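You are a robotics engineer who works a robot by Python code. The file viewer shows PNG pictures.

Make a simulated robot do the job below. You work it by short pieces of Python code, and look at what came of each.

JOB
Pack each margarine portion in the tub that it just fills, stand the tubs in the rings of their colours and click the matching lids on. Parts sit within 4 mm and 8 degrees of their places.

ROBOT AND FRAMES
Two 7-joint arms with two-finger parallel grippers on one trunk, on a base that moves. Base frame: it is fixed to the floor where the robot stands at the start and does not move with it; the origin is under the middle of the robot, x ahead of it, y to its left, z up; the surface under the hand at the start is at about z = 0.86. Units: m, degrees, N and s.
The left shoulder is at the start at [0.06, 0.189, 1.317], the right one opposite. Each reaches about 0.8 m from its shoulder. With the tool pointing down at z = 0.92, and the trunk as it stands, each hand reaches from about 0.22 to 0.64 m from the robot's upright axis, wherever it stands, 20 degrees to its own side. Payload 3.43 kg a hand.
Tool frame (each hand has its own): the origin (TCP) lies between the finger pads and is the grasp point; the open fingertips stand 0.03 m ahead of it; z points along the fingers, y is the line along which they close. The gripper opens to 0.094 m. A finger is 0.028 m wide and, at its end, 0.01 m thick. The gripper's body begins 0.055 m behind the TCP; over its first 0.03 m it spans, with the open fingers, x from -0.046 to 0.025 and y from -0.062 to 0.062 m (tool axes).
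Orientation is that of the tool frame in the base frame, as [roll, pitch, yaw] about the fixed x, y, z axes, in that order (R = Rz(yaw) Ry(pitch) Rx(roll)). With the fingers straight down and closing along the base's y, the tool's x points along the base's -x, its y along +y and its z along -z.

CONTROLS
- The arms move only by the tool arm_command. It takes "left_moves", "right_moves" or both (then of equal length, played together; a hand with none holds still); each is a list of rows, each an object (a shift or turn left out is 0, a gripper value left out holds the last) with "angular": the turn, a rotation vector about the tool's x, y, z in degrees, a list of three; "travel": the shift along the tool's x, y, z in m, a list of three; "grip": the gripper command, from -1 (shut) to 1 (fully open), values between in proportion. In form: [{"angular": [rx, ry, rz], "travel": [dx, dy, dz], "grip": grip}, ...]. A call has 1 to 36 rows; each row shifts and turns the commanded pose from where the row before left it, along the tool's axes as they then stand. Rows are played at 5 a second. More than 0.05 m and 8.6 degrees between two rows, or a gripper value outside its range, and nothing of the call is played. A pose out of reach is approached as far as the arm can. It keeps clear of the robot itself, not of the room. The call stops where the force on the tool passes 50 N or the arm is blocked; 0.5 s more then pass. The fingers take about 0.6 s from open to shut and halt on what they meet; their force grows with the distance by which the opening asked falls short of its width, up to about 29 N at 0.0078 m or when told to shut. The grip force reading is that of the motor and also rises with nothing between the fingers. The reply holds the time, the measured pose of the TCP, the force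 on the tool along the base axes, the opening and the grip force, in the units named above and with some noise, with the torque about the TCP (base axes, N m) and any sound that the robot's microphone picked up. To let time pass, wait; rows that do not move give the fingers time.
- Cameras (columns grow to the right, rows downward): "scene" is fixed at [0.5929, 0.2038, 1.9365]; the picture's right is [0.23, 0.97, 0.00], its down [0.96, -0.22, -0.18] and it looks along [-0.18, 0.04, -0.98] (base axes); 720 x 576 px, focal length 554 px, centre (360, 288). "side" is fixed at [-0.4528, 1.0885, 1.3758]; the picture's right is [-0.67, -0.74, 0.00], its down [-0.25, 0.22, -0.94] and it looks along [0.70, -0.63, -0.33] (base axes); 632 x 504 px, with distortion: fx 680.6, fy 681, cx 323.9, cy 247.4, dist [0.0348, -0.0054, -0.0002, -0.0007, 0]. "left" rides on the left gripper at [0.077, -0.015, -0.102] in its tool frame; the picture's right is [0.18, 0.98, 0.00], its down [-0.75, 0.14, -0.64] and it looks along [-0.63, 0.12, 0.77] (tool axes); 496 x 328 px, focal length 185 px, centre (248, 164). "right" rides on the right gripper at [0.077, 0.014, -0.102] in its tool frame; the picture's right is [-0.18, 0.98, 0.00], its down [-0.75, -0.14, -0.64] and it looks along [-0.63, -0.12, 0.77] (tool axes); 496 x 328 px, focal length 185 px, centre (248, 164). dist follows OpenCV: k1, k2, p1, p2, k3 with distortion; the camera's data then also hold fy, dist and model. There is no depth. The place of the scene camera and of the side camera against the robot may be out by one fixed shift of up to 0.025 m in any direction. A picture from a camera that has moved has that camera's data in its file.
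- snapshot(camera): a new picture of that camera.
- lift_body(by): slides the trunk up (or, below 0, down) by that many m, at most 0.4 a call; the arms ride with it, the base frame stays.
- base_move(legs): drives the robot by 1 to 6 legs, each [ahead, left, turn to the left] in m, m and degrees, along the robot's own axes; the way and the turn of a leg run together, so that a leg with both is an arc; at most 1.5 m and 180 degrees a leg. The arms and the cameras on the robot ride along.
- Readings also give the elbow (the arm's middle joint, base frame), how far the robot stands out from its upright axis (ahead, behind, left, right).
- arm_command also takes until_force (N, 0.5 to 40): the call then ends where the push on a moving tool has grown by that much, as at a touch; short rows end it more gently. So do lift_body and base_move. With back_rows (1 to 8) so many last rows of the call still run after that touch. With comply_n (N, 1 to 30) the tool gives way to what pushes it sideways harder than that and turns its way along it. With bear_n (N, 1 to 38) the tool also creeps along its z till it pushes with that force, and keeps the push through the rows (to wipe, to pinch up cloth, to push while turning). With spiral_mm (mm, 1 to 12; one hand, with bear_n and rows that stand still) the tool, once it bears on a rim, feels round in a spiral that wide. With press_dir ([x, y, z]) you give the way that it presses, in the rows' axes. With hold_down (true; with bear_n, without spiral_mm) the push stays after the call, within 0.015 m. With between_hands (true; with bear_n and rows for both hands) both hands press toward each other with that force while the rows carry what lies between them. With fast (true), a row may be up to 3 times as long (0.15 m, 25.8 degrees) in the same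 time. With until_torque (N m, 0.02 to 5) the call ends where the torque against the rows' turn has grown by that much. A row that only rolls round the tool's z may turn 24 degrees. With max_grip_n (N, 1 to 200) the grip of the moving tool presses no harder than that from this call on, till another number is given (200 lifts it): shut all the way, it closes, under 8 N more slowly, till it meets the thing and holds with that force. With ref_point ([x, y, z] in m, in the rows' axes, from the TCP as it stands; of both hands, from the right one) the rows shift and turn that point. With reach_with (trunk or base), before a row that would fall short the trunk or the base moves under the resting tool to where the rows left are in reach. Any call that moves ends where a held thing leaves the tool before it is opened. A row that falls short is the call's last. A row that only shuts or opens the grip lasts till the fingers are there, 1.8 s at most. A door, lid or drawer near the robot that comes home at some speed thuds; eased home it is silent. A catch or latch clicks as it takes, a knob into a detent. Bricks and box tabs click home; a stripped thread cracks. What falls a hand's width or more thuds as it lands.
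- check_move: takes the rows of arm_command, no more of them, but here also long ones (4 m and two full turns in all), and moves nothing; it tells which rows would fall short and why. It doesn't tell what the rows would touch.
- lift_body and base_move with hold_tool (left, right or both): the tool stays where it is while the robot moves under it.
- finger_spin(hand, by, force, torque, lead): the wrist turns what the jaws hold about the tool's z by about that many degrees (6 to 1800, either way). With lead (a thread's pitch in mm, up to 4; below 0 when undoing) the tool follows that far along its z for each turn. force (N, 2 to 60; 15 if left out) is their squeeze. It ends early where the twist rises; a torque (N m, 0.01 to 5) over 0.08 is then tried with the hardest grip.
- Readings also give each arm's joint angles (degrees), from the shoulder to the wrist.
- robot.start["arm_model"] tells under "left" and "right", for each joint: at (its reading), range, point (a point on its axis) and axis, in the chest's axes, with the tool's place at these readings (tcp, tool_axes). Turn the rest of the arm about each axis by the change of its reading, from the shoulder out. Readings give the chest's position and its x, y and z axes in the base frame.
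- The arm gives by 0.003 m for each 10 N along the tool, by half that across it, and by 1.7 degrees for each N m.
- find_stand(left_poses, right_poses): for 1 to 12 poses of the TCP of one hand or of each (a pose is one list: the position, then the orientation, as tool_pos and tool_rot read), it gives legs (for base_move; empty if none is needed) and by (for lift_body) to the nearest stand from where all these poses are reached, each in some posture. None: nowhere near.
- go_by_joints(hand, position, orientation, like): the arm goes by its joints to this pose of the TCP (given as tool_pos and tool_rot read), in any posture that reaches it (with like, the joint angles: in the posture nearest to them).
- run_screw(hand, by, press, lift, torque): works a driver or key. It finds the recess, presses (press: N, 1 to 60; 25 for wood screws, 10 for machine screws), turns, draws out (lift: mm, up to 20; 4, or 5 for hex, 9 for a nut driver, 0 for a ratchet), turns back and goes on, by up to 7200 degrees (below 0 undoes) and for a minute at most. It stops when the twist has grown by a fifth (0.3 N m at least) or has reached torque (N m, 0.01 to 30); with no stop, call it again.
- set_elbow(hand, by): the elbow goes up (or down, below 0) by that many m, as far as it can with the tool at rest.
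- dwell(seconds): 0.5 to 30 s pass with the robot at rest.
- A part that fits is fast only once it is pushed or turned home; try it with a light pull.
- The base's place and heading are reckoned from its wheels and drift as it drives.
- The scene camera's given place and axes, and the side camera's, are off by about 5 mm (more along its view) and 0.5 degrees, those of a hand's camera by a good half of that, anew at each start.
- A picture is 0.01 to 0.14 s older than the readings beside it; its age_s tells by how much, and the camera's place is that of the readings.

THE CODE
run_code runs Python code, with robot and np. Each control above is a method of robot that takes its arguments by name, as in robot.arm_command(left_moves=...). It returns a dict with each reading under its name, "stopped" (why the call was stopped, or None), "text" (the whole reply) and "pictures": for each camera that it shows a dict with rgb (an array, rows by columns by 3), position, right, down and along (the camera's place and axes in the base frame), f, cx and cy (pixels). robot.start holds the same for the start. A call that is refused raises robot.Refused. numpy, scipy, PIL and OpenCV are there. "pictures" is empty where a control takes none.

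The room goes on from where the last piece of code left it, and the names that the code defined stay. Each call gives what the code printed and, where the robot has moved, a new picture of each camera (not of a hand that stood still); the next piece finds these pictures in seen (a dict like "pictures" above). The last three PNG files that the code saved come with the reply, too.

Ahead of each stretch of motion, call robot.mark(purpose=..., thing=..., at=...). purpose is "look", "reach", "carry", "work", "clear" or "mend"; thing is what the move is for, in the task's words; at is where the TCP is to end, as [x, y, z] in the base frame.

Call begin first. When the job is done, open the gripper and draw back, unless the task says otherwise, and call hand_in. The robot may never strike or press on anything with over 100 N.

Request:
begin()

```text
The code runs in /workdir/runs/start0.
t: 0.0
left_tool_pos: [0.1733, 0.5295, 1.1557]
left_tool_rot: [-179.9, 0.0, 180.0]
left_ft_force: [0.0, -0.6, 1.1]
left_wrist_torque: [-0.01, 0.01, 0.01]
left_width: 0.094
left_grasp_force: 0.1
left_joint angles: [71.6, 12.0, 32.8, 99.1, 0.0, 36.0, -71.6]
left_elbow: [0.1126, 0.3502, 1.5613]
right_tool_pos: [0.35, 0.0064, 1.1836]
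right_tool_rot: [-180.0, 0.1, -180.0]
right_ft_force: [0.3, 0.2, 0.3]
right_wrist_torque: [0.04, 0.01, -0.01]
right_width: 0.0939
right_grasp_force: 0.1
right_joint angles: [-33.6, 16.7, 15.0, 111.8, 0.0, 36.5, 33.6]
right_elbow: [0.194, -0.0982, 1.5853]
trunk travel left (down, up): [-0.889, 0.101]
robot x, y, heading: [0.0029, -0.0002, 0.0]
stands out: [0.405, 0.23, 0.591, 0.278]
chest position: [0.0001, 0.002, 1.3156]
chest axes: [[1.0, 0.0, -0.0006], [0.0, 1.0, -0.0015], [0.0006, 0.0015, 1.0]]
at 0 s; pictures: scene, right, left, side
```

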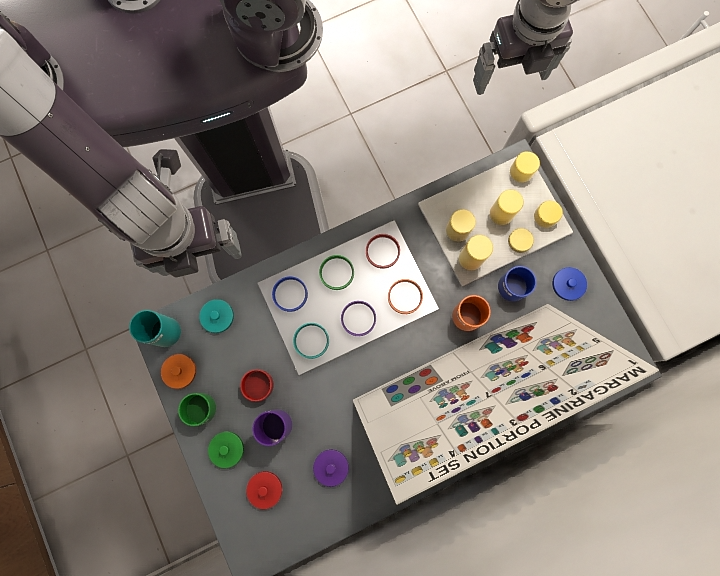

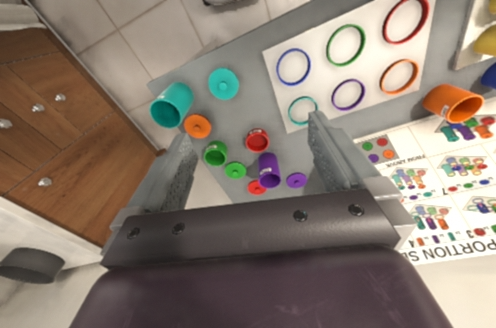

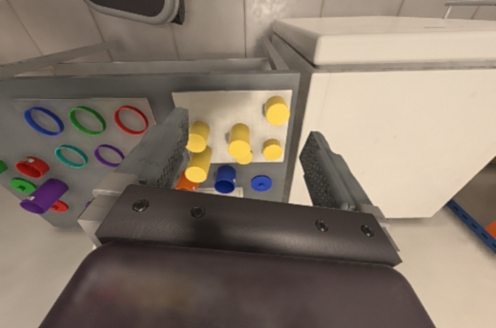

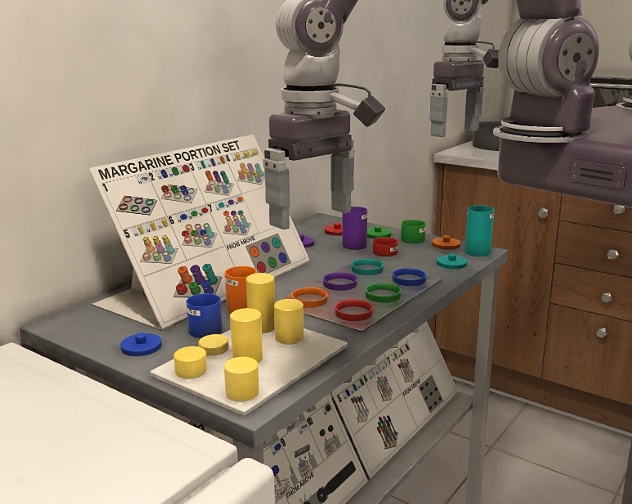

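```python
import numpy as np, cv2
from PIL import Image
print(robot.start.keys())
P=robot.start['pictures']
for k,v in P.items():
    print(k,{a:(b if a!='rgb' else b.shape) for a,b in v.items()})
print(robot.start['arm_model'])
def crop(img,x0,y0,x1,y1,s,name,rot=0):
    im=Image.fromarray(img[y0:y1,x0:x1]).resize(((x1-x0)*s,(y1-y0)*s),Image.LANCZOS)
    if rot: im=im.rotate(rot,expand=True,resample=Image.BICUBIC)
    im.save(name)
crop(P['scene']['rgb'],340,290,670,520,4,'a.png',rot=156)
crop(P['side']['rgb'],80,125,330,335,5,'b.png')
crop(P['side']['rgb'],100,190,520,420,3,'c.png')
```

```text
dict_keys(['stopped', 'text', 't', 'left_tool_pos', 'left_tool_rot', 'left_ft_force', 'left_wrist_torque', 'left_width', 'left_grasp_force', 'left_joint angles', 'left_elbow', 'right_tool_pos', 'right_tool_rot', 'right_ft_force', 'right_wrist_torque', 'right_width', 'right_grasp_force', 'right_joint angles', 'right_elbow', 'trunk travel left (down, up)', 'robot x, y, heading', 'stands out', 'chest position', 'chest axes', 'pictures', 'arm_model'])
scene {'position': array([0.5929, 0.2038, 1.9365]), 'right': array([0.2282, 0.9736, 0.    ]), 'down': array([ 0.9571, -0.2244, -0.1835]), 'along': array([-0.1786,  0.0419, -0.983 ]), 'f': 554.3, 'cx': 360.0, 'cy': 288.0, 'age_s': 0.103, 'rgb': (576, 720, 3)}
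right {'position': array([0.2729, 0.0205, 1.2851]), 'right': array([ 0.1834,  0.983 , -0.0025]), 'down': array([ 0.7535, -0.139 ,  0.6425]), 'along': array([ 0.6313, -0.1198, -0.7663]), 'f': 184.6, 'cx': 248.0, 'cy': 164.0, 'age_s': 0.087, 'rgb': (328, 496, 3)}
left {'position': array([0.0979, 0.514 , 1.2572]), 'right': array([-1.839e-01,  9.829e-01, -6.000e-04]), 'down': array([0.7538, 0.1414, 0.6417]), 'along': array([ 0.6309,  0.1176, -0.7669]), 'f': 184.6, 'cx': 248.0, 'cy': 164.0, 'age_s': 0.077, 'rgb': (328, 496, 3)}
side {'position': array([-0.4528,  1.0885,  1.3758]), 'right': array([-0.6696, -0.7428,  0.    ]), 'down': array([-0.2454,  0.2212, -0.9439]), 'along': array([ 0.7011, -0.632 , -0.3303]), 'f': 680.6, 'cx': 323.9, 'cy': 247.4, 'fy': 681.0, 'dist': array([ 0.0348, -0.0054, -0.0002, -0.0007,  0.    ]), 'model': 'radial', 'age_s': 0.099, 'rgb': (504, 632, 3)}
{'left': {'at': [71.59, 12.04, 32.82, 99.14, -0.02, 35.96, -71.57], 'range': [[-129.0, 129.0], [-18.0, 155.0], [-26.0, 95.0], [2.0, 147.0], [-164.0, 164.0], [-115.0, 55.0], [-172.0, 172.0]], 'point': [[0.0592, 0.187, -0.0993], [0.0592, 0.1869, 0.0007], [0.0695, 0.2181, 0.156], [0.1126, 0.3475, 0.2443], [0.1376, 0.4225, 0.1948], [0.1718, 0.5253, 0.0461], [0.1719, 0.5254, -0.0239]], 'axis': [[-0.0006, -0.0015, 1.0], [-0.9488, 0.3159, -0.0001], [-0.9488, 0.3159, -0.0001], [-0.9488, 0.3159, -0.0001], [-0.1861, -0.5588, 0.8082], [-0.9487, 0.3161, 0.0], [-0.0006, -0.0021, 1.0]], 'slides': [False, False, False, False, False, False, False], 'tcp': [0.1719, 0.5257, -0.1589], 'tool_axes': [[-1.0, 0.0, -0.0006], [0.0, 1.0, 0.0021], [0.0006, 0.0021, -1.0]]}, 'right': {'at': [-33.61, 16.66, 15.03, 111.83, 0.04, 36.46, 33.58], 'range': [[-129.0, 129.0], [-18.0, 155.0], [-26.0, 95.0], [2.0, 147.0], [-164.0, 164.0],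 [-115.0, 55.0], [-172.0, 172.0]], 'point': [[0.0592, -0.1906, -0.0998], [0.0592, -0.1908, 0.0002], [0.097, -0.1658, 0.1523], [0.1909, -0.1035, 0.2693], [0.257, -0.0595, 0.2205], [0.3482, 0.0013, 0.0727], [0.3482, 0.0014, 0.0027]], 'axis': [[0.0006, 0.0015, -1.0], [-0.5536, 0.8328, 0.0009], [-0.5536, 0.8328, 0.0009], [-0.5536, 0.8328, 0.0009], [0.4956, 0.3303, -0.8033], [-0.5532, 0.8331, 0.0013], [0.0007, 0.002, -1.0]], 'slides': [False, False, False, False, False, False, False], 'tcp': [0.3483, 0.0017, -0.1323], 'tool_axes': [[-1.0, -0.0002, -0.0007], [-0.0002, 1.0, 0.002], [0.0007, 0.002, -1.0]]}}
at 0 s; pictures: a.png, b.png, c.png
```

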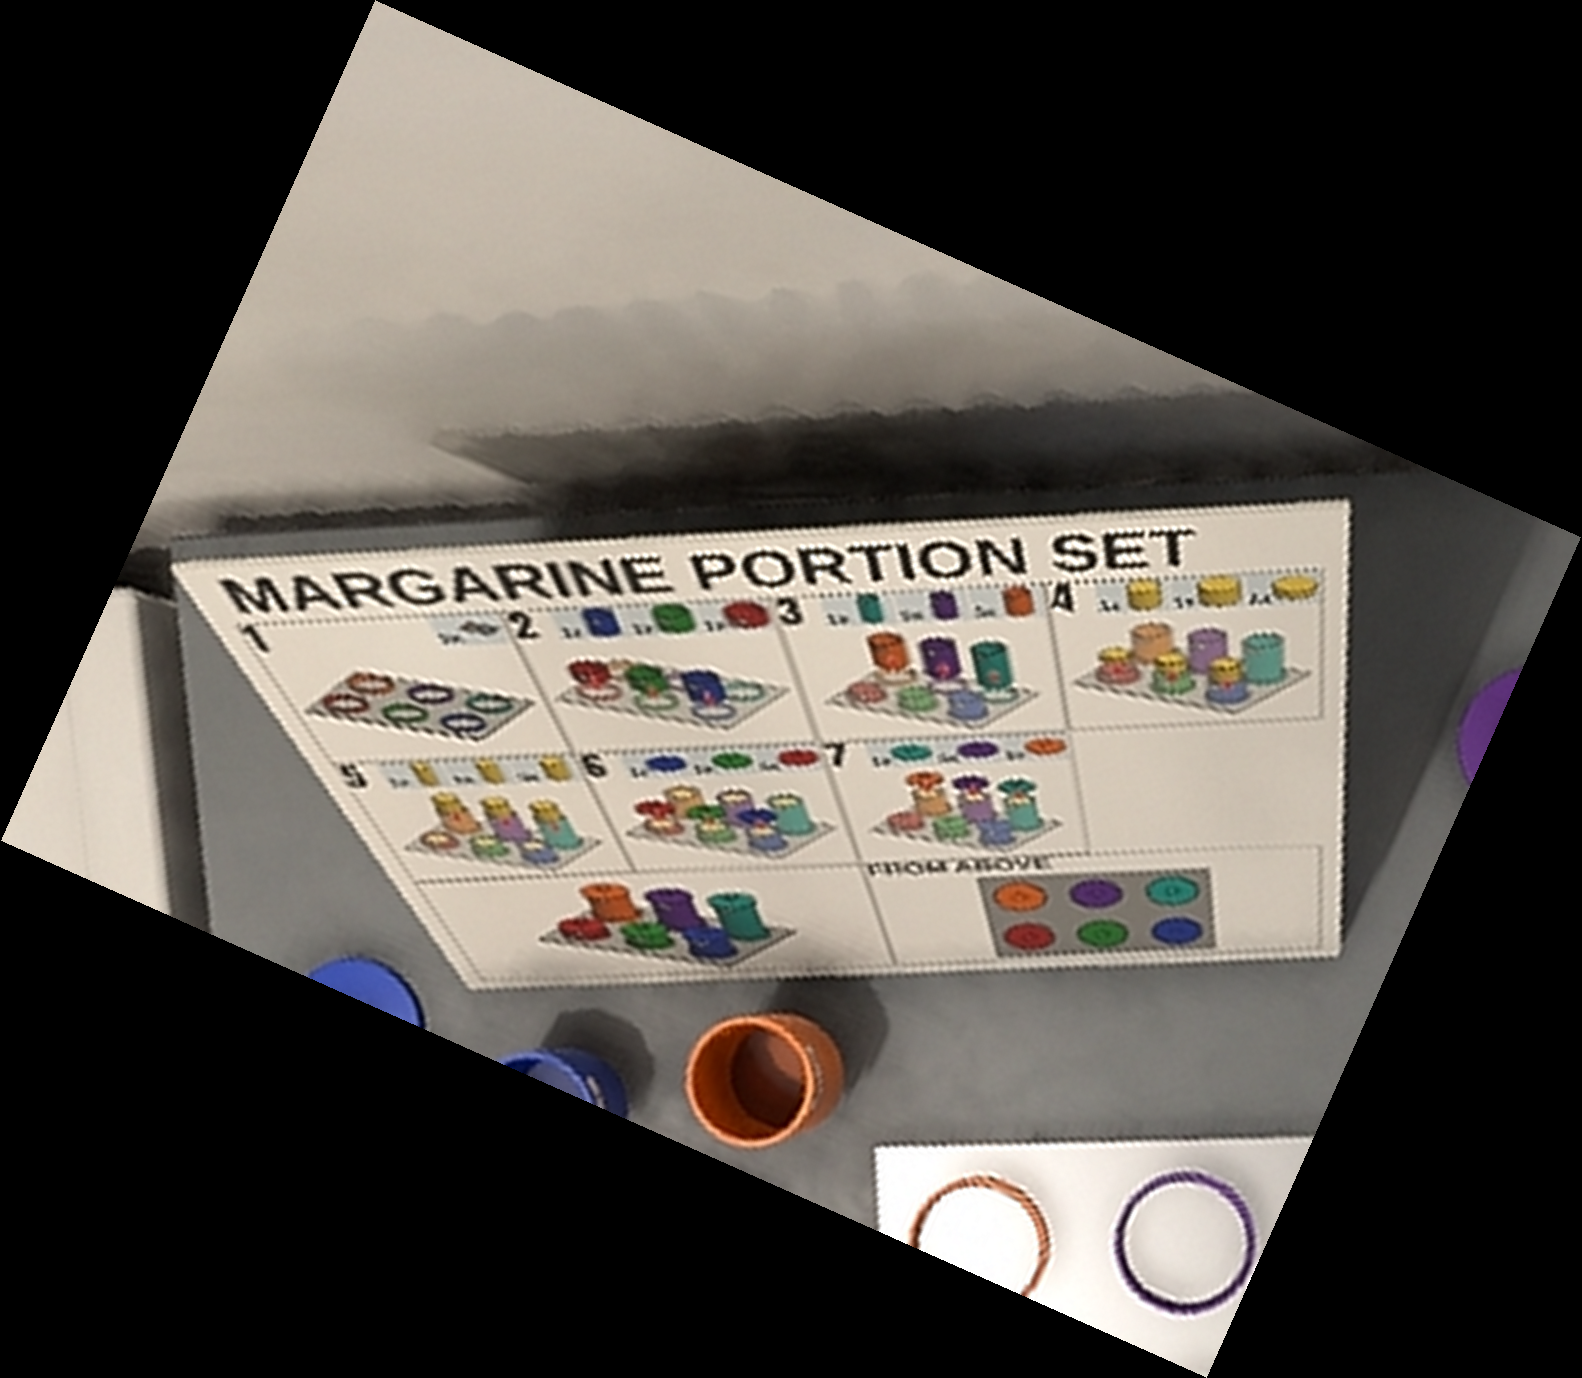

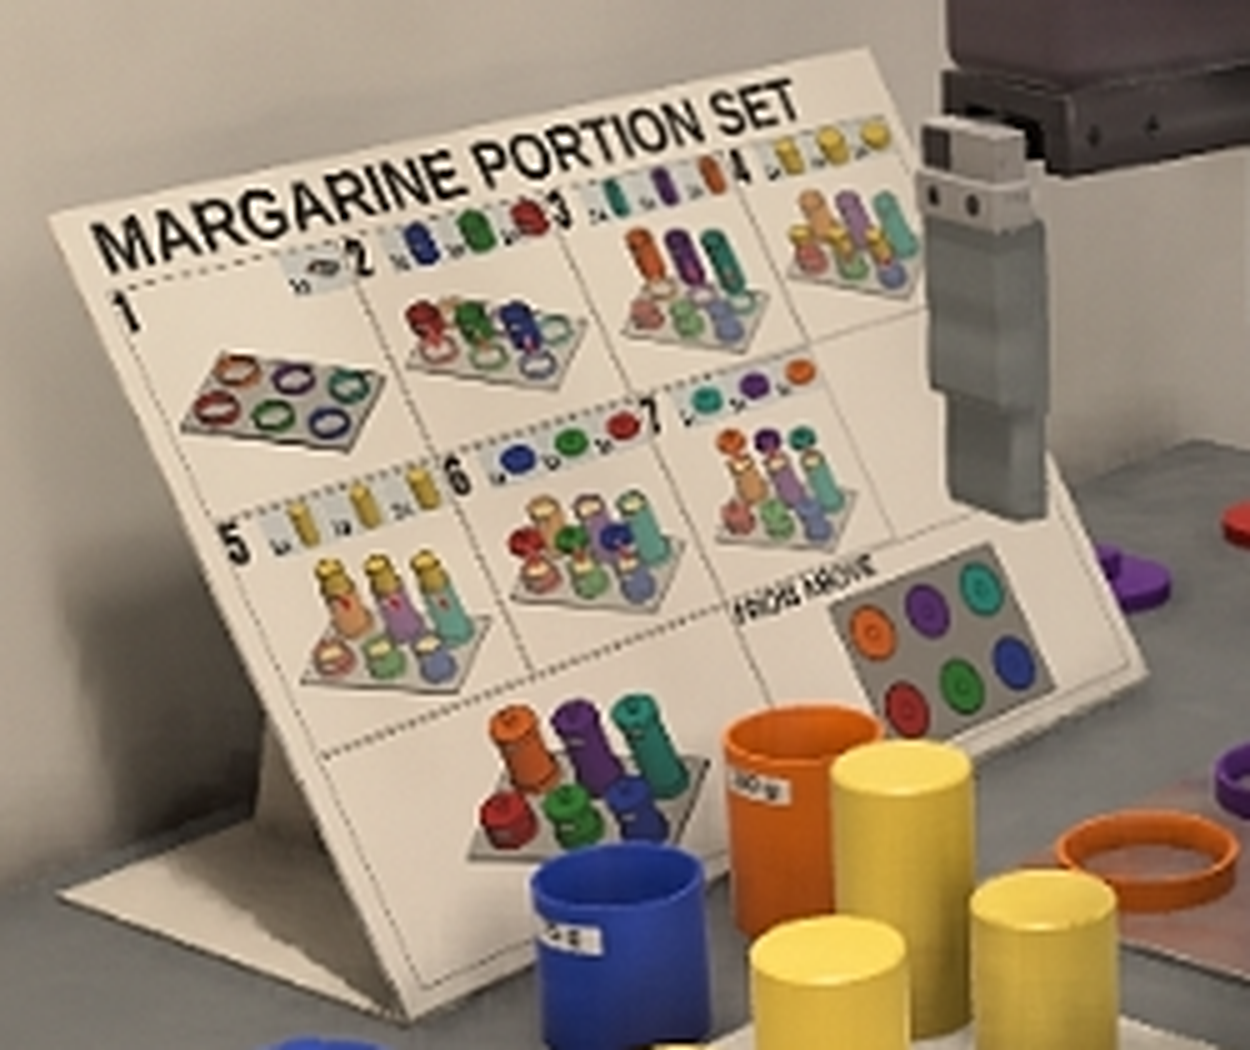

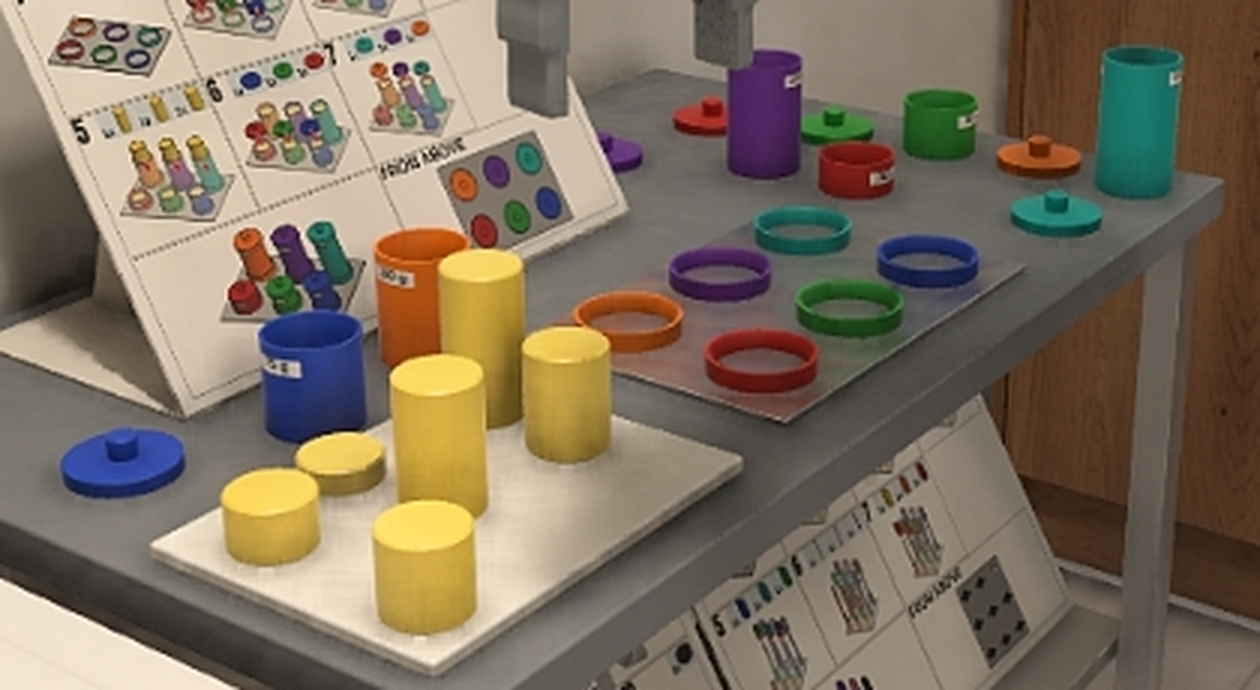

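```python
import time
def avg(cam,n=6):
    ims=[];p=None
    for i in range(n):
        r=robot.snapshot(camera=cam); p=r['pictures'][cam]; ims.append(p['rgb'].astype(float))
    p=dict(p); p['rgbf']=np.mean(ims,0); p['rgb']=np.clip(p['rgbf']+.5,0,255).astype(np.uint8); p['r']={k:v for k,v in r.items() if k!='pictures'}
    return p
t0=time.time()
S={c:avg(c) for c in ['scene','side','left','right']}
print(time.time()-t0, S['scene']['r'])
crop(S['scene']['rgb'],115,280,365,520,5,'a.png')
crop(S['scene']['rgb'],400,130,610,345,6,'b.png')
crop(S['scene']['rgb'],245,205,455,385,6,'c.png')
```

```text
10.624162435531616 {'stopped': None, 'text': 'taken', 'taken': ''}
at 0 s; pictures: a.png, b.png, c.png
```

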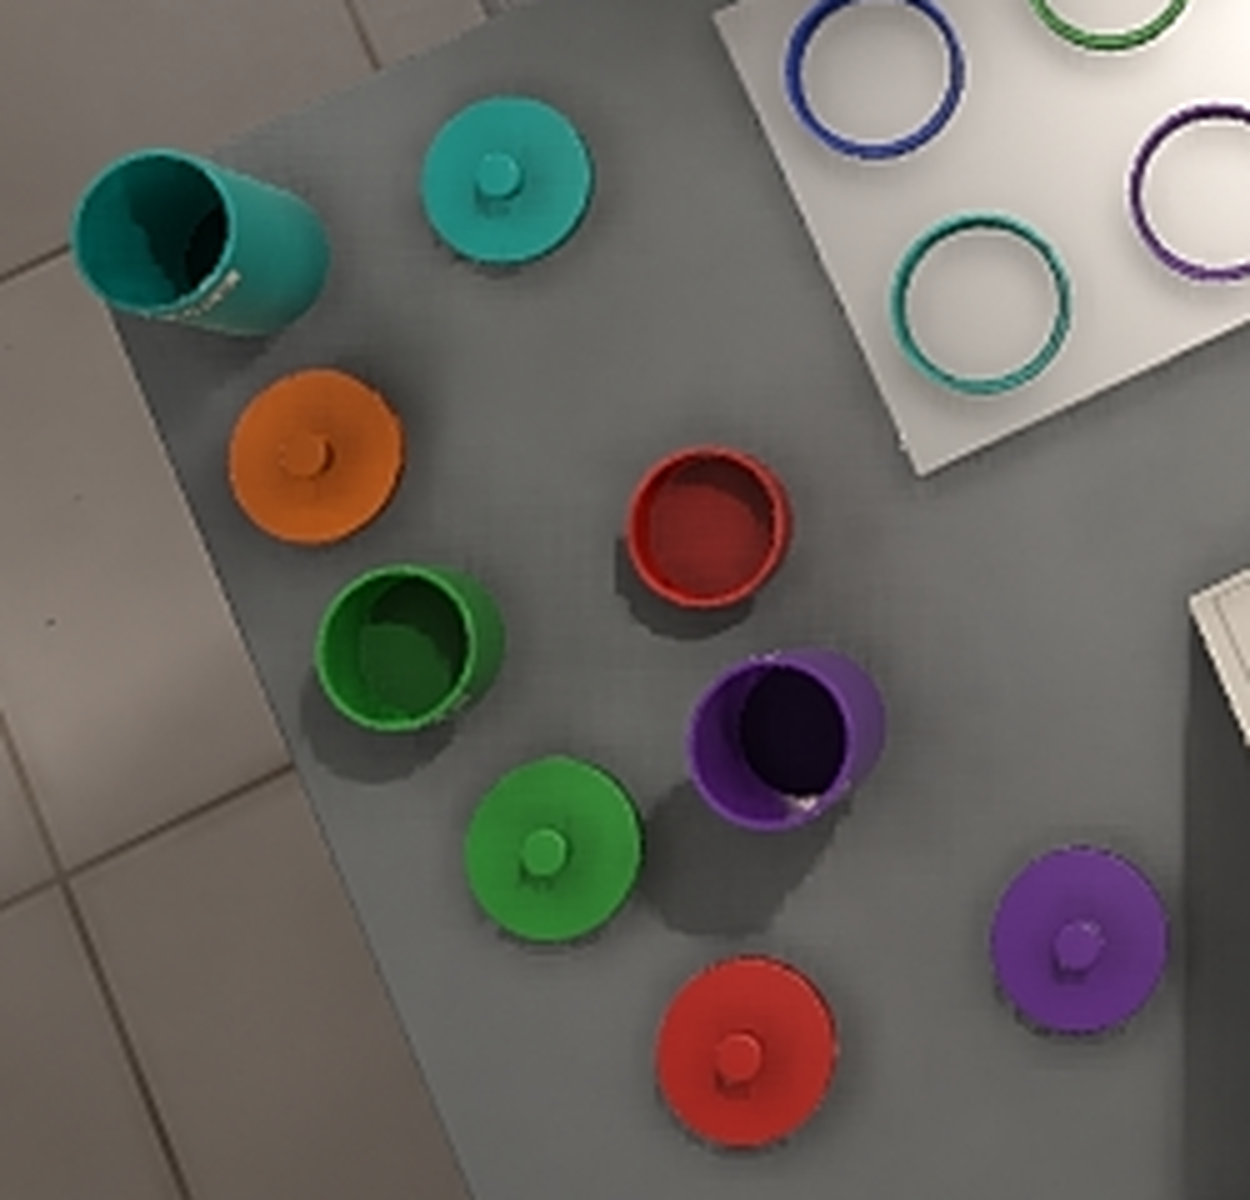

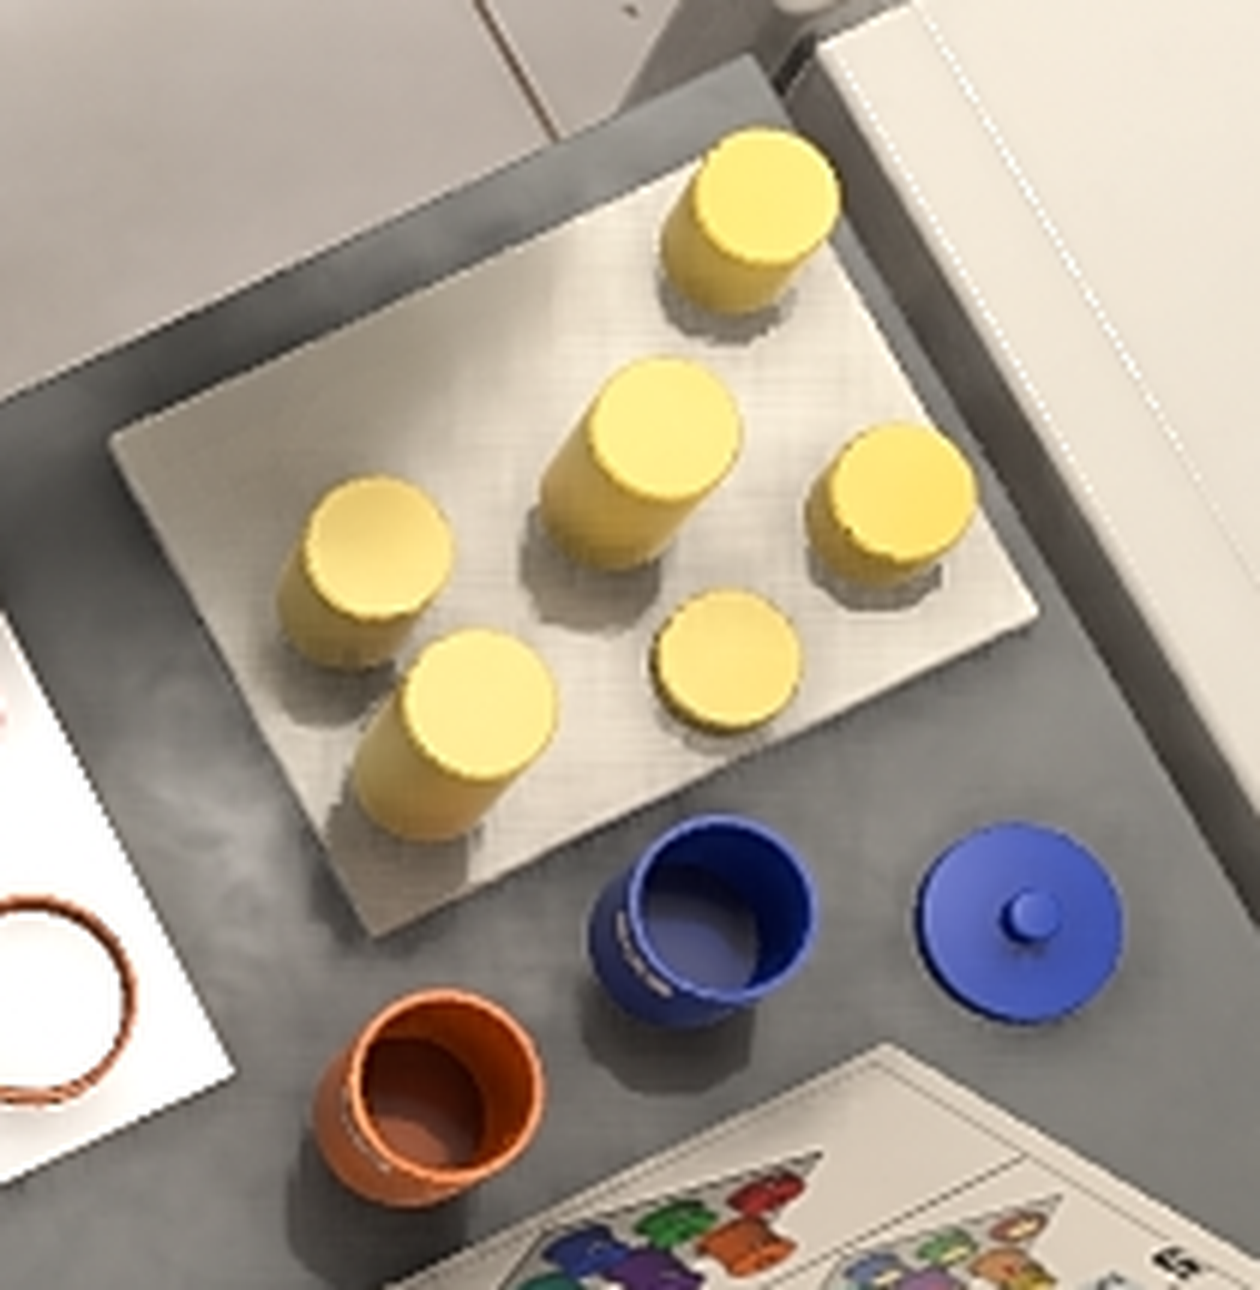

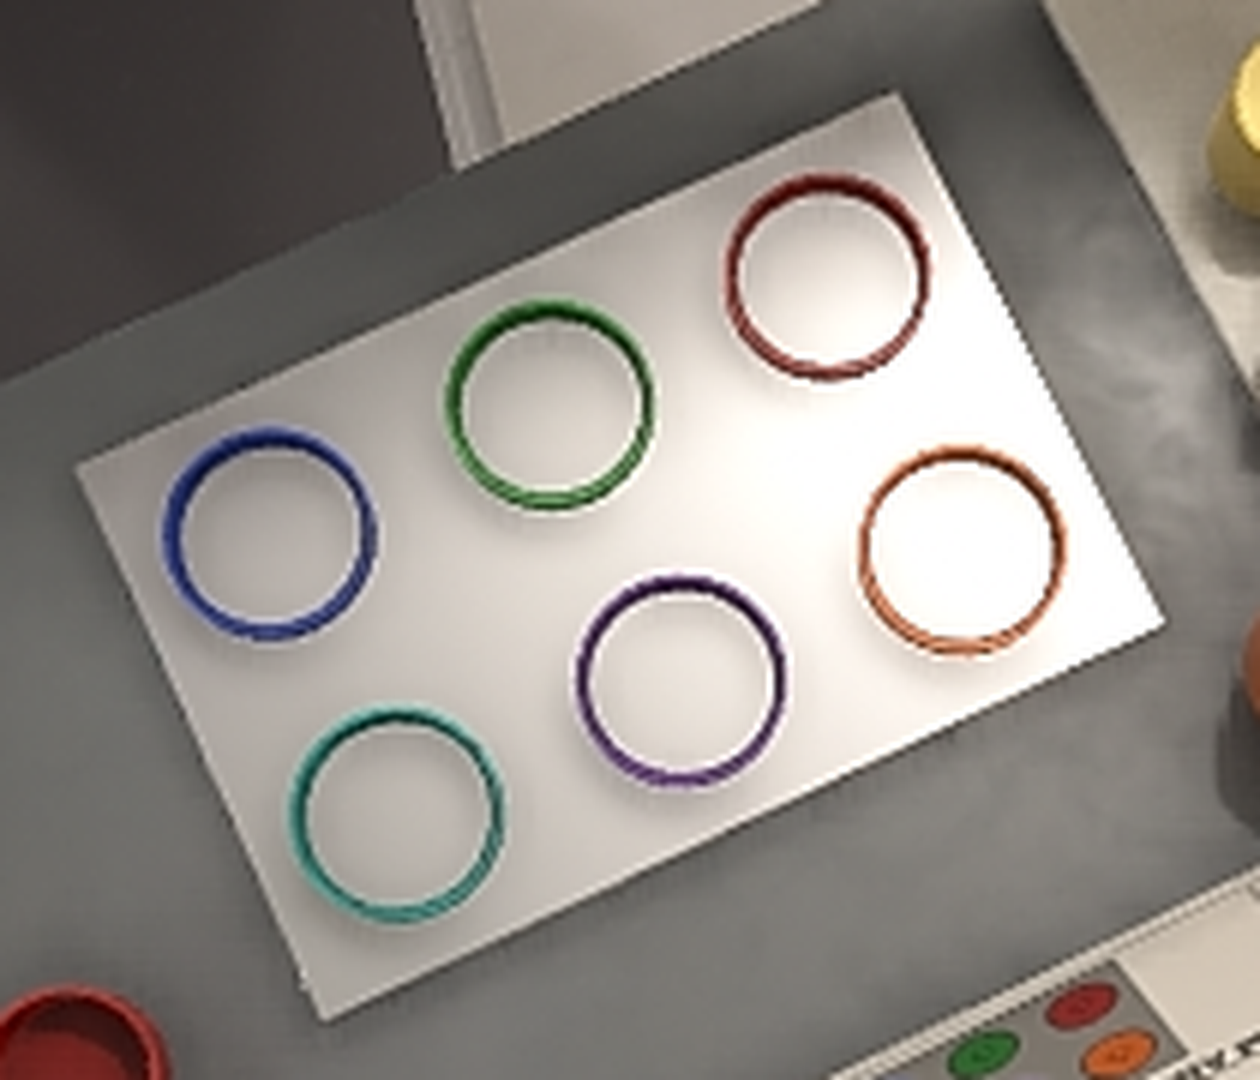

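```python
crop(S['right']['rgb'],135,0,496,210,4,'a.png')
crop(S['left']['rgb'],0,70,310,230,5,'b.png')
crop(S['side']['rgb'],280,195,520,340,6,'c.png')
for k in S: print(k,S[k]['position'],S[k]['along'])
```

```text
scene [0.5929 0.2038 1.9365] [-0.1786  0.0419 -0.983 ]
side [-0.4528  1.0885  1.3758] [ 0.7011 -0.632  -0.3303]
left [0.0979 0.514  1.2572] [ 0.6309  0.1176 -0.7669]
right [0.2729 0.0205 1.2851] [ 0.6313 -0.1198 -0.7663]
at 0 s; pictures: a.png, b.png, c.png
```

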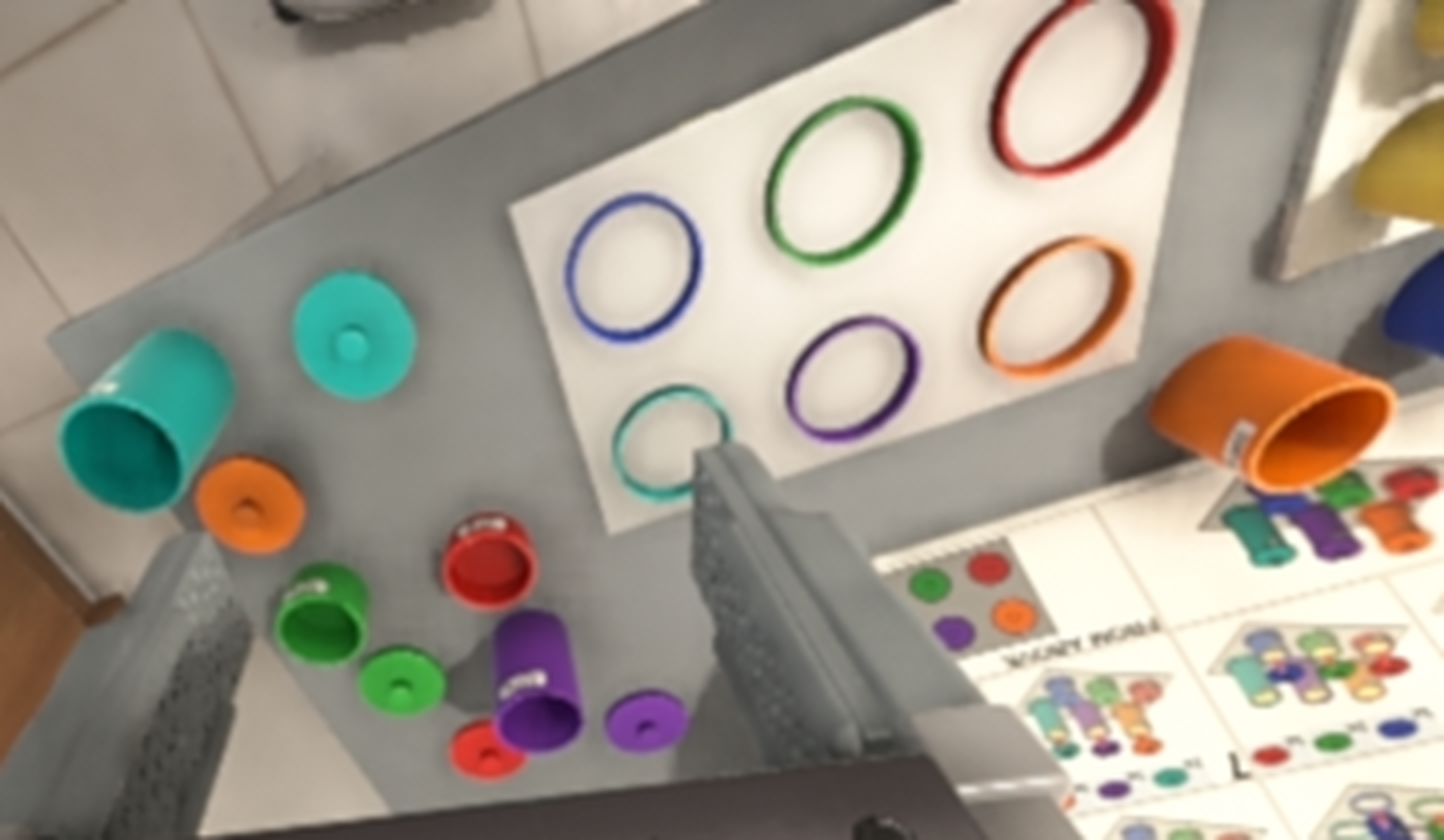

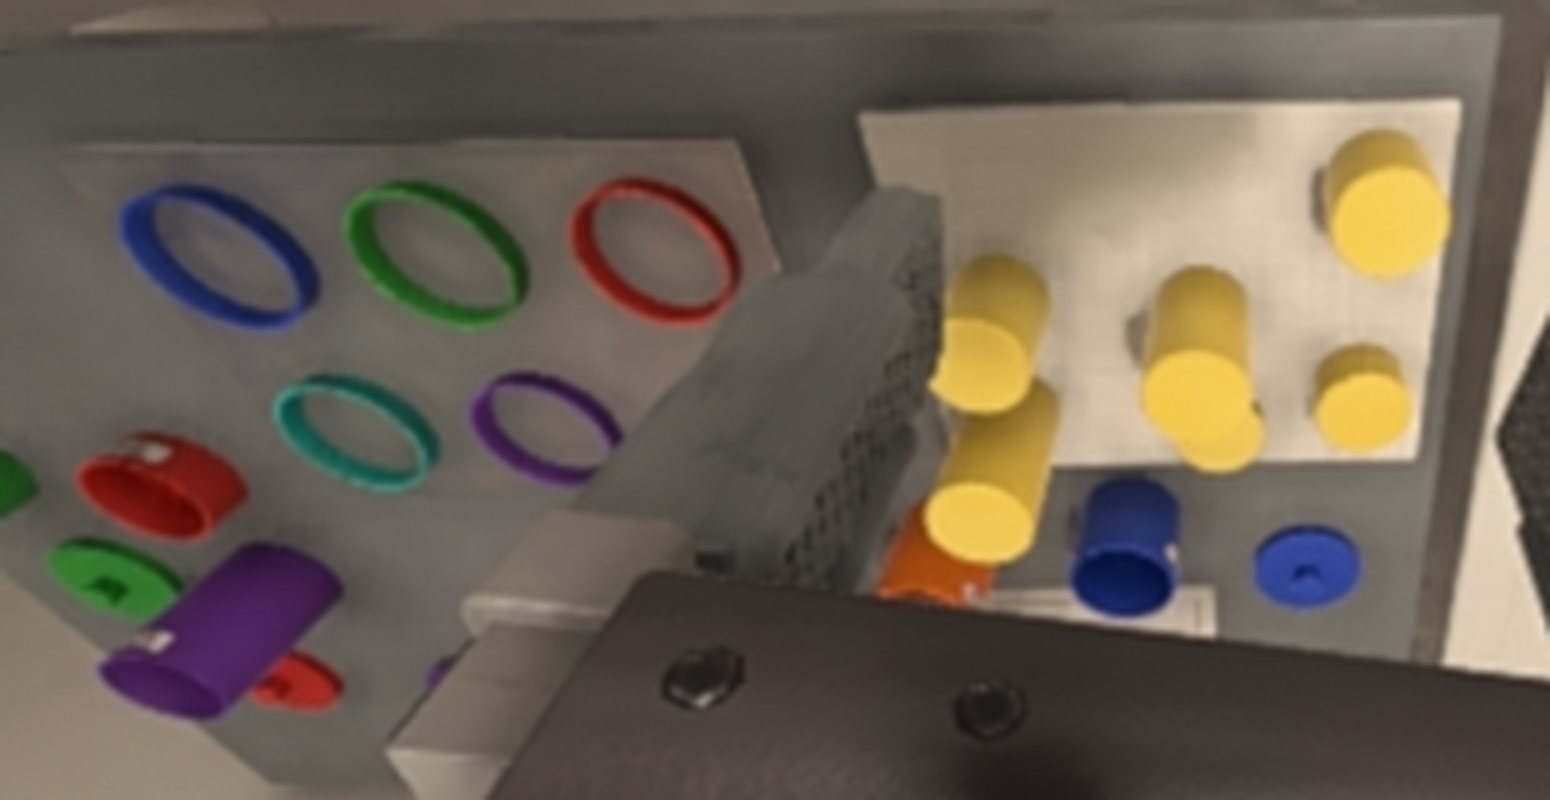

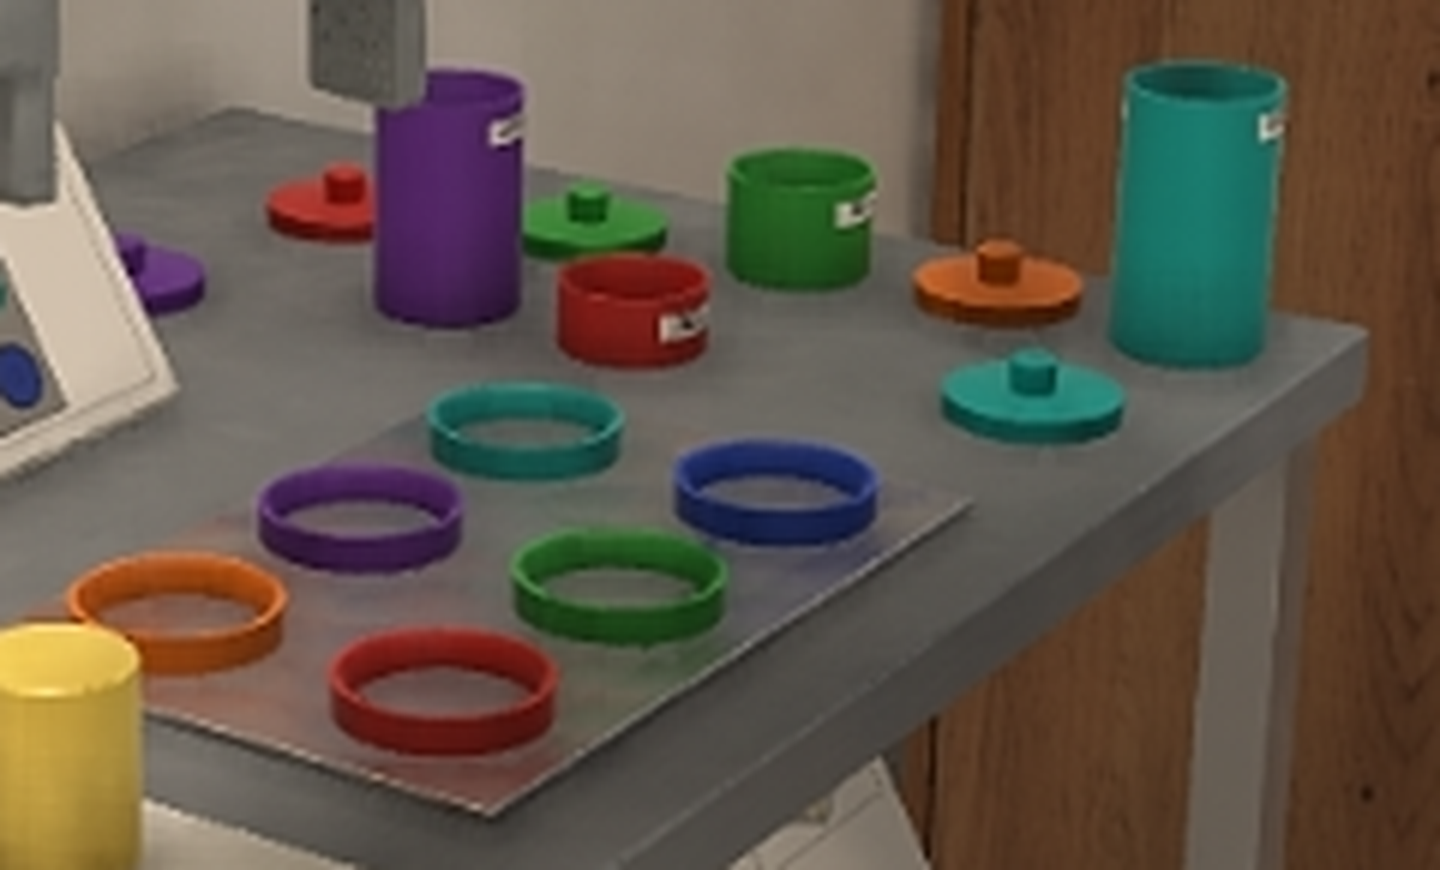

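```python
from scipy.optimize import least_squares
from scipy.spatial.transform import Rotation as Rot
def camR(p):
    R=np.array([p['right'],p['down'],p['along']]).T
    u,s,vt=np.linalg.svd(R); return u@vt
def mkcam(p,d=np.zeros(6)):
    R=camR(p)
    return dict(R=R@Rot.from_rotvec(d[3:]).as_matrix(),c=np.array(p['position'])+R@d[:3],f=p['f'],fy=p.get('fy',p['f']),cx=p['cx'],cy=p['cy'],dist=p.get('dist'))
def proj(C,X):
    X=np.asarray(X,float); q=(X-C['c'])@C['R']; x=q[...,0]/q[...,2]; y=q[...,1]/q[...,2]
    if C['dist'] is not None:
        k1,k2,p1,p2,k3=C['dist']; r2=x*x+y*y; g=1+k1*r2+k2*r2*r2
        x,y=x*g+2*p1*x*y+p2*(r2+2*x*x), y*g+p1*(r2+2*y*y)+2*p2*x*y
    return np.stack([C['f']*x+C['cx'],C['fy']*y+C['cy']],-1)
def ray(C,uv):
    x=(uv[0]-C['cx'])/C['f']; y=(uv[1]-C['cy'])/C['fy']
    if C['dist'] is not None:
        x,y=cv2.undistortPoints(np.array([[[x,y]]],float),np.eye(3),np.array(C['dist'],float))[0,0]
    return C['R']@np.array([x,y,1.])
def atz(C,uv,z):
    d=ray(C,uv); return C['c']+d*(z-C['c'][2])/d[2]
obs={c:{} for c in S}
def add(c,off,s,**k):
    for n,v in k.items(): obs[c][n]=np.array(v)/s+np.array(off)
add('scene',(115,280),5,Tt=(152,232),Lt=(497,174),Lo=(302,454),Tg=(394,648),Tr=(703,528),Tp=(769,745),Lg=(544,851),Lr=(738,1055),Lp=(1076,944))
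add('scene',(400,130),6,Pa=(767,196),Pb=(666,428),Pc=(903,492),Pd=(729,658),Pe=(380,547),Pf=(481,703),Tb=(722,908),To=(447,1083),Lb=(1036,913),B1=(110,440),B4=(375,937),B3=(1037,610),C1=(752,53))
add('scene',(245,205),6,Rb=(269,532),Rg=(550,403),Rr=(829,276),Rt=(397,813),Rp=(681,681),Ro=(963,549),Q1=(76,469),Q2=(896,92),Q3=(1166,622),Q4=(326,1022))
add('side',(280,195),6,Tt=(1205,84),Lt=(1033,358),Lo=(999,248),Tg=(802,169),Tr=(634,276),Tp=(450,89),Lg=(588,192),Lr=(344,171),Rt=(525,413),Rb=(776,472),Rp=(360,498),Rg=(619,565),Ro=(178,592),Rr=(443,669),Q1=(972,502),Q2=(490,813),C2=(1367,328))
add('side',(100,190),3,Pa=(424,526),Pb=(437,375),Pc=(270,490),Pd=(340,454),Pe=(566,345),Pf=(481,267),Tb=(310,330),To=(423,245),Lb=(121,436),B1=(742,458),B2=(433,668),B3=(152,545))
add('right',(135,0),4,Tt=(122,452),Lt=(351,346),Lo=(247,515),Tg=(320,626),Tr=(488,570),Tp=(539,722),Lg=(401,691),Lp=(646,730),Rb=(634,270),Rg=(843,183),Rp=(854,381),Ro=(1059,309),Rt=(672,445),To=(1320,432),Q1=(509,208),Q4=(609,534),Q3=(1137,358),C2=(48,338))
add('left',(0,70),5,Pa=(1389,226),Pb=(1196,395),Pc=(1363,411),Pe=(982,365),Pf=(980,522),Tb=(1123,583),Lb=(1307,577),Rb=(215,258),Rg=(432,256),Rr=(653,254),Rt=(352,434),Rp=(545,430),Tr=(145,496),Tp=(162,686),B1=(860,113),B2=(1461,100),B3=(1416,458),Q2=(737,140),C1=(1500,16))
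cams=['scene','side','left','right']
names=sorted(n for n in set().union(*[set(o) for o in obs.values()]) if sum(n in obs[c] for c in cams)>1)
X0=[]
for n in names:
    c=[c for c in cams if n in obs[c]][0]; X0.append(atz(mkcam(S[c]),obs[c][n],0.88))
def getC(x):
    C={}
    for i,c in enumerate(cams):
        C[c]=mkcam(S[c],x[6*i:6*i+6])
        if i<2: C[c]['c']=C[c]['c']+x[24:27]
    return C
def res(x):
    C=getC(x); X=x[27:].reshape(-1,3); r=[]
    for c in cams:
        for n,uv in obs[c].items():
            if n in names: r+=list((proj(C[c],X[names.index(n)])-uv)/0.4)
    for i in range(4):
        s=1 if i<2 else .55
        r+=list(x[6*i:6*i+3]/(np.array([.004,.004,.007])*s))+list(x[6*i+3:6*i+6]/(np.radians(.4)*s))
    r+=list(x[24:27]/.012)
    return np.array(r)
sol=least_squares(res,np.r_[np.zeros(27),np.ravel(X0)],loss='soft_l1')
x=sol.x; C0=getC(x); PT=dict(zip(names,x[27:].reshape(-1,3)))
np.set_printoptions(precision=4,suppress=True,linewidth=150)
for i,c in enumerate(cams): print(c,x[6*i:6*i+3],np.degrees(x[6*i+3:6*i+6]))
print(x[24:27], np.std(res(x)))
for n in names: print(n,PT[n],{c:np.round(proj(C0[c],PT[n])-obs[c][n],1).tolist() for c in cams if n in obs[c]})
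xcam=x[:27].copy()
```

```text
scene [-0.004  -0.0003  0.0028] [-0.1874 -0.2623  0.5649]
side [-0.0021 -0.0003 -0.0021] [0.2429 0.1429 0.2807]
left [-0.     -0.0003  0.0002] [ 0.0324  0.1655 -0.3033]
right [ 0.0004  0.0004 -0.0004] [ 0.1045  0.0512 -0.0345]
[-0.0019 -0.0113 -0.0027] 0.584293238346506
B1 [0.2582 0.3832 0.8662] {'scene': [-0.0, 0.0], 'side': [0.1, -0.0], 'left': [0.2, 0.0]}
B2 [0.2055 0.627  0.8661] {'side': [-0.0, -0.0], 'left': [-0.0, -0.0]}
B3 [0.3886 0.6657 0.8675] {'scene': [0.2, -0.0], 'side': [-0.1, -0.1], 'left': [-0.3, -0.7]}
C1 [0.1737 0.634  0.8585] {'scene': [-0.3, 0.0], 'left': [0.3, 0.1]}
C2 [ 0.3572 -0.2252  0.8564] {'side': [-0.2, 0.0], 'right': [-0.1, -0.1]}
Lb [0.4868 0.6291 0.8789] {'scene': [-0.1, -0.1], 'side': [0.0, 0.2], 'left': [0.0, 1.3]}
Lg [ 0.635  -0.0865  0.8771] {'scene': [0.1, 0.0], 'side': [0.0, -0.0], 'right': [-0.1, -0.0]}
Lo [ 0.472  -0.1465  0.8789] {'scene': [0.3, 0.1], 'side': [0.2, -0.1], 'right': [-0.1, -0.0]}
Lp [0.7135 0.0954 0.874 ] {'scene': [-0.1, 0.1], 'right': [0.3, -0.1]}
Lr [ 0.7217 -0.0317  0.878 ] {'scene': [0.1, 0.0], 'side': [0.1, -0.0]}
Lt [ 0.3855 -0.0554  0.8785] {'scene': [0.1, 0.4], 'side': [0.1, -0.2], 'right': [0.1, -0.4]}
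Pa [0.2439 0.6022 0.9128] {'scene': [-0.1, 0.2], 'side': [-0.1, -0.2], 'left': [0.2, -0.4]}
Pb [0.3195 0.5378 0.9429] {'scene': [0.1, 0.0], 'side': [0.2, 0.1], 'left': [0.1, 0.2]}
Pc [0.3461 0.6217 0.8982] {'scene': [0.0, -0.1], 'side': [0.1, 0.1], 'left': [0.0, 0.5]}
Pd [0.3832 0.5573 0.882 ] {'scene': [0.3, 0.1], 'side': [0.2, 0.0]}
Pe [0.3314 0.4455 0.9278] {'scene': [0.2, -0.0], 'side': [-0.3, -0.0], 'left': [-0.8, -0.3]}
Pf [0.3936 0.4537 0.9575] {'scene': [-0.0, 0.1], 'side': [-0.0, -0.3], 'left': [0.2, -0.5]}
Q1 [0.3404 0.0356 0.8605] {'scene': [0.2, 0.2], 'side': [-0.2, -0.2], 'right': [-0.3, -0.5]}
Q2 [0.2803 0.3285 0.8621] {'scene': [0.2, 0.1], 'side': [-0.2, -0.1], 'left': [-0.2, -0.7]}
Q3 [0.4747 0.368  0.8657] {'scene': [-0.1, 0.2], 'right': [0.1, -0.2]}
Q4 [0.5347 0.0762 0.865 ] {'scene': [-0.2, 0.1], 'right': [0.3, -0.1]}
Rb [0.3777 0.0938 0.8752] {'scene': [-0.0, -0.3], 'side': [-0.0, 0.3], 'left': [-0.1, 0.2], 'right': [-0.0, 0.2]}
Rg [0.3578 0.1915 0.8755] {'scene': [-0.1, -0.4], 'side': [0.2, 0.1], 'left': [0.1, 0.3], 'right': [-0.0, 0.2]}
Ro [0.4361 0.3096 0.8759] {'scene': [-0.0, -0.5], 'side': [-0.2, 0.0], 'right': [-0.1, 0.2]}
Rp [0.4562 0.2117 0.8745] {'scene': [0.1, -0.3], 'side': [-0.0, 0.4], 'left': [-0.2, 0.5], 'right': [-0.1, 0.2]}
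Rr [0.3385 0.2895 0.8753] {'scene': [-0.2, -0.2], 'side': [-0.0, 0.2], 'left': [0.0, 0.6]}
Rt [0.476  0.1134 0.8749] {'scene': [-0.2, -0.2], 'side': [-0.0, 0.0], 'left': [0.1, -0.0], 'right': [0.1, 0.2]}
Tb [0.4662 0.5203 0.9159] {'scene': [0.3, 0.1], 'side': [0.1, -0.1], 'left': [-0.2, -0.3]}
Tg [ 0.5508 -0.1205  0.8983] {'scene': [0.0, -0.1], 'side': [0.1, 0.1], 'right': [0.0, 0.3]}
To [0.4996 0.4183 0.9306] {'scene': [-0.2, -0.0], 'side': [-0.1, 0.0], 'right': [0.1, 0.0]}
Tp [0.6157 0.0137 0.9461] {'scene': [-0.1, 0.0], 'side': [-0.2, -0.8], 'left': [0.1, -0.3], 'right': [-0.0, -0.3]}
Tr [ 0.5347 -0.0049  0.8843] {'scene': [-0.1, 0.1], 'side': [-0.2, -0.1], 'left': [-0.0, 0.0], 'right': [0.0, -0.3]}
Tt [ 0.3914 -0.1592  0.9588] {'scene': [-0.0, -0.1], 'side': [0.4, 0.1], 'right': [0.2, 0.3]}
at 0 s; pictures: none, as the robot has not moved
```

```python
crop(S['left']['rgb'],0,0,330,110,4,'a.png')
crop(S['scene']['rgb'],0,0,400,320,3,'b.png')
crop(S['side']['rgb'],230,0,632,504,2,'c.png')
def tri(pairs):
    A=np.zeros((3,3));b=np.zeros(3)
    for C,uv in pairs:
        d=ray(C,uv); d/=np.linalg.norm(d); M=np.eye(3)-np.outer(d,d); A+=M; b+=M@C['c']
    return np.linalg.solve(A,b)
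print('card BR',tri([(C0['scene'],(353,400)),(C0['side'],(309.6,259.7))]))
print('card BL',tri([(C0['scene'],(547.5,303.7)),(C0['side'],(162,329))]))
print('card TR',tri([(C0['scene'],(396,505)),(C0['side'],(253.5,134.5))]))
print('card TL',tri([(C0['scene'],(659,372)),(C0['side'],(89.5,168))]))
print('freezer corner',tri([(C0['scene'],(536,138)),(C0['left'],(314,67))]))
print('cabinet floor',atz(C0['right'],(160,152),0),atz(C0['right'],(45,28),0))
for z in (0.05,.15,.25): print(z,atz(C0['left'],(165,23),z),atz(C0['left'],(95,10),z),atz(C0['right'],(215,5),z))
def pose(p,yaw): return [float(p[0]),float(p[1]),float(p[2]),180,0,180+yaw]
L=[pose([*PT[n][:2],z],0) for n,z in [('Pa',.93),('Pc',.92),('Lb',.9),('Tg',.93),('Tp',1.08),('Tt',1.1),('Rb',.92)]]
Rr_=[pose([*PT[n][:2],z],0) for n,z in [('Lr',.895),('Lp',.895),('Tt',.94),('Lt',.895),('Ro',.97),('Rr',.9)]]
print(robot.find_stand(left_poses=L,right_poses=Rr_)['text'])
print(robot.find_stand(left_poses=L)['text'])
```

```text
card BR [0.6031 0.1645 0.8629]
card BL [0.5146 0.5756 0.8629]
card TR [0.752  0.1942 1.1217]
card TL [0.6652 0.6059 1.1231]
freezer corner [0.1635 0.6706 0.8225]
cabinet floor [ 1.059  -0.8993  0.    ] [ 0.1414 -1.1197  0.    ]
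0.05 [0.2322 0.0979 0.05  ] [ 0.2452 -0.2429  0.05  ] [ 0.2236 -0.1431  0.05  ]
0.15 [0.2211 0.1324 0.15  ] [ 0.233  -0.1802  0.15  ] [ 0.2276 -0.1298  0.15  ]
0.25 [0.21   0.1668 0.25  ] [ 0.2208 -0.1175  0.25  ] [ 0.2316 -0.1165  0.25  ]
legs: None
by: None
legs: None
by: None
at 0 s; pictures: scene, side, a.png, b.png, c.png
```

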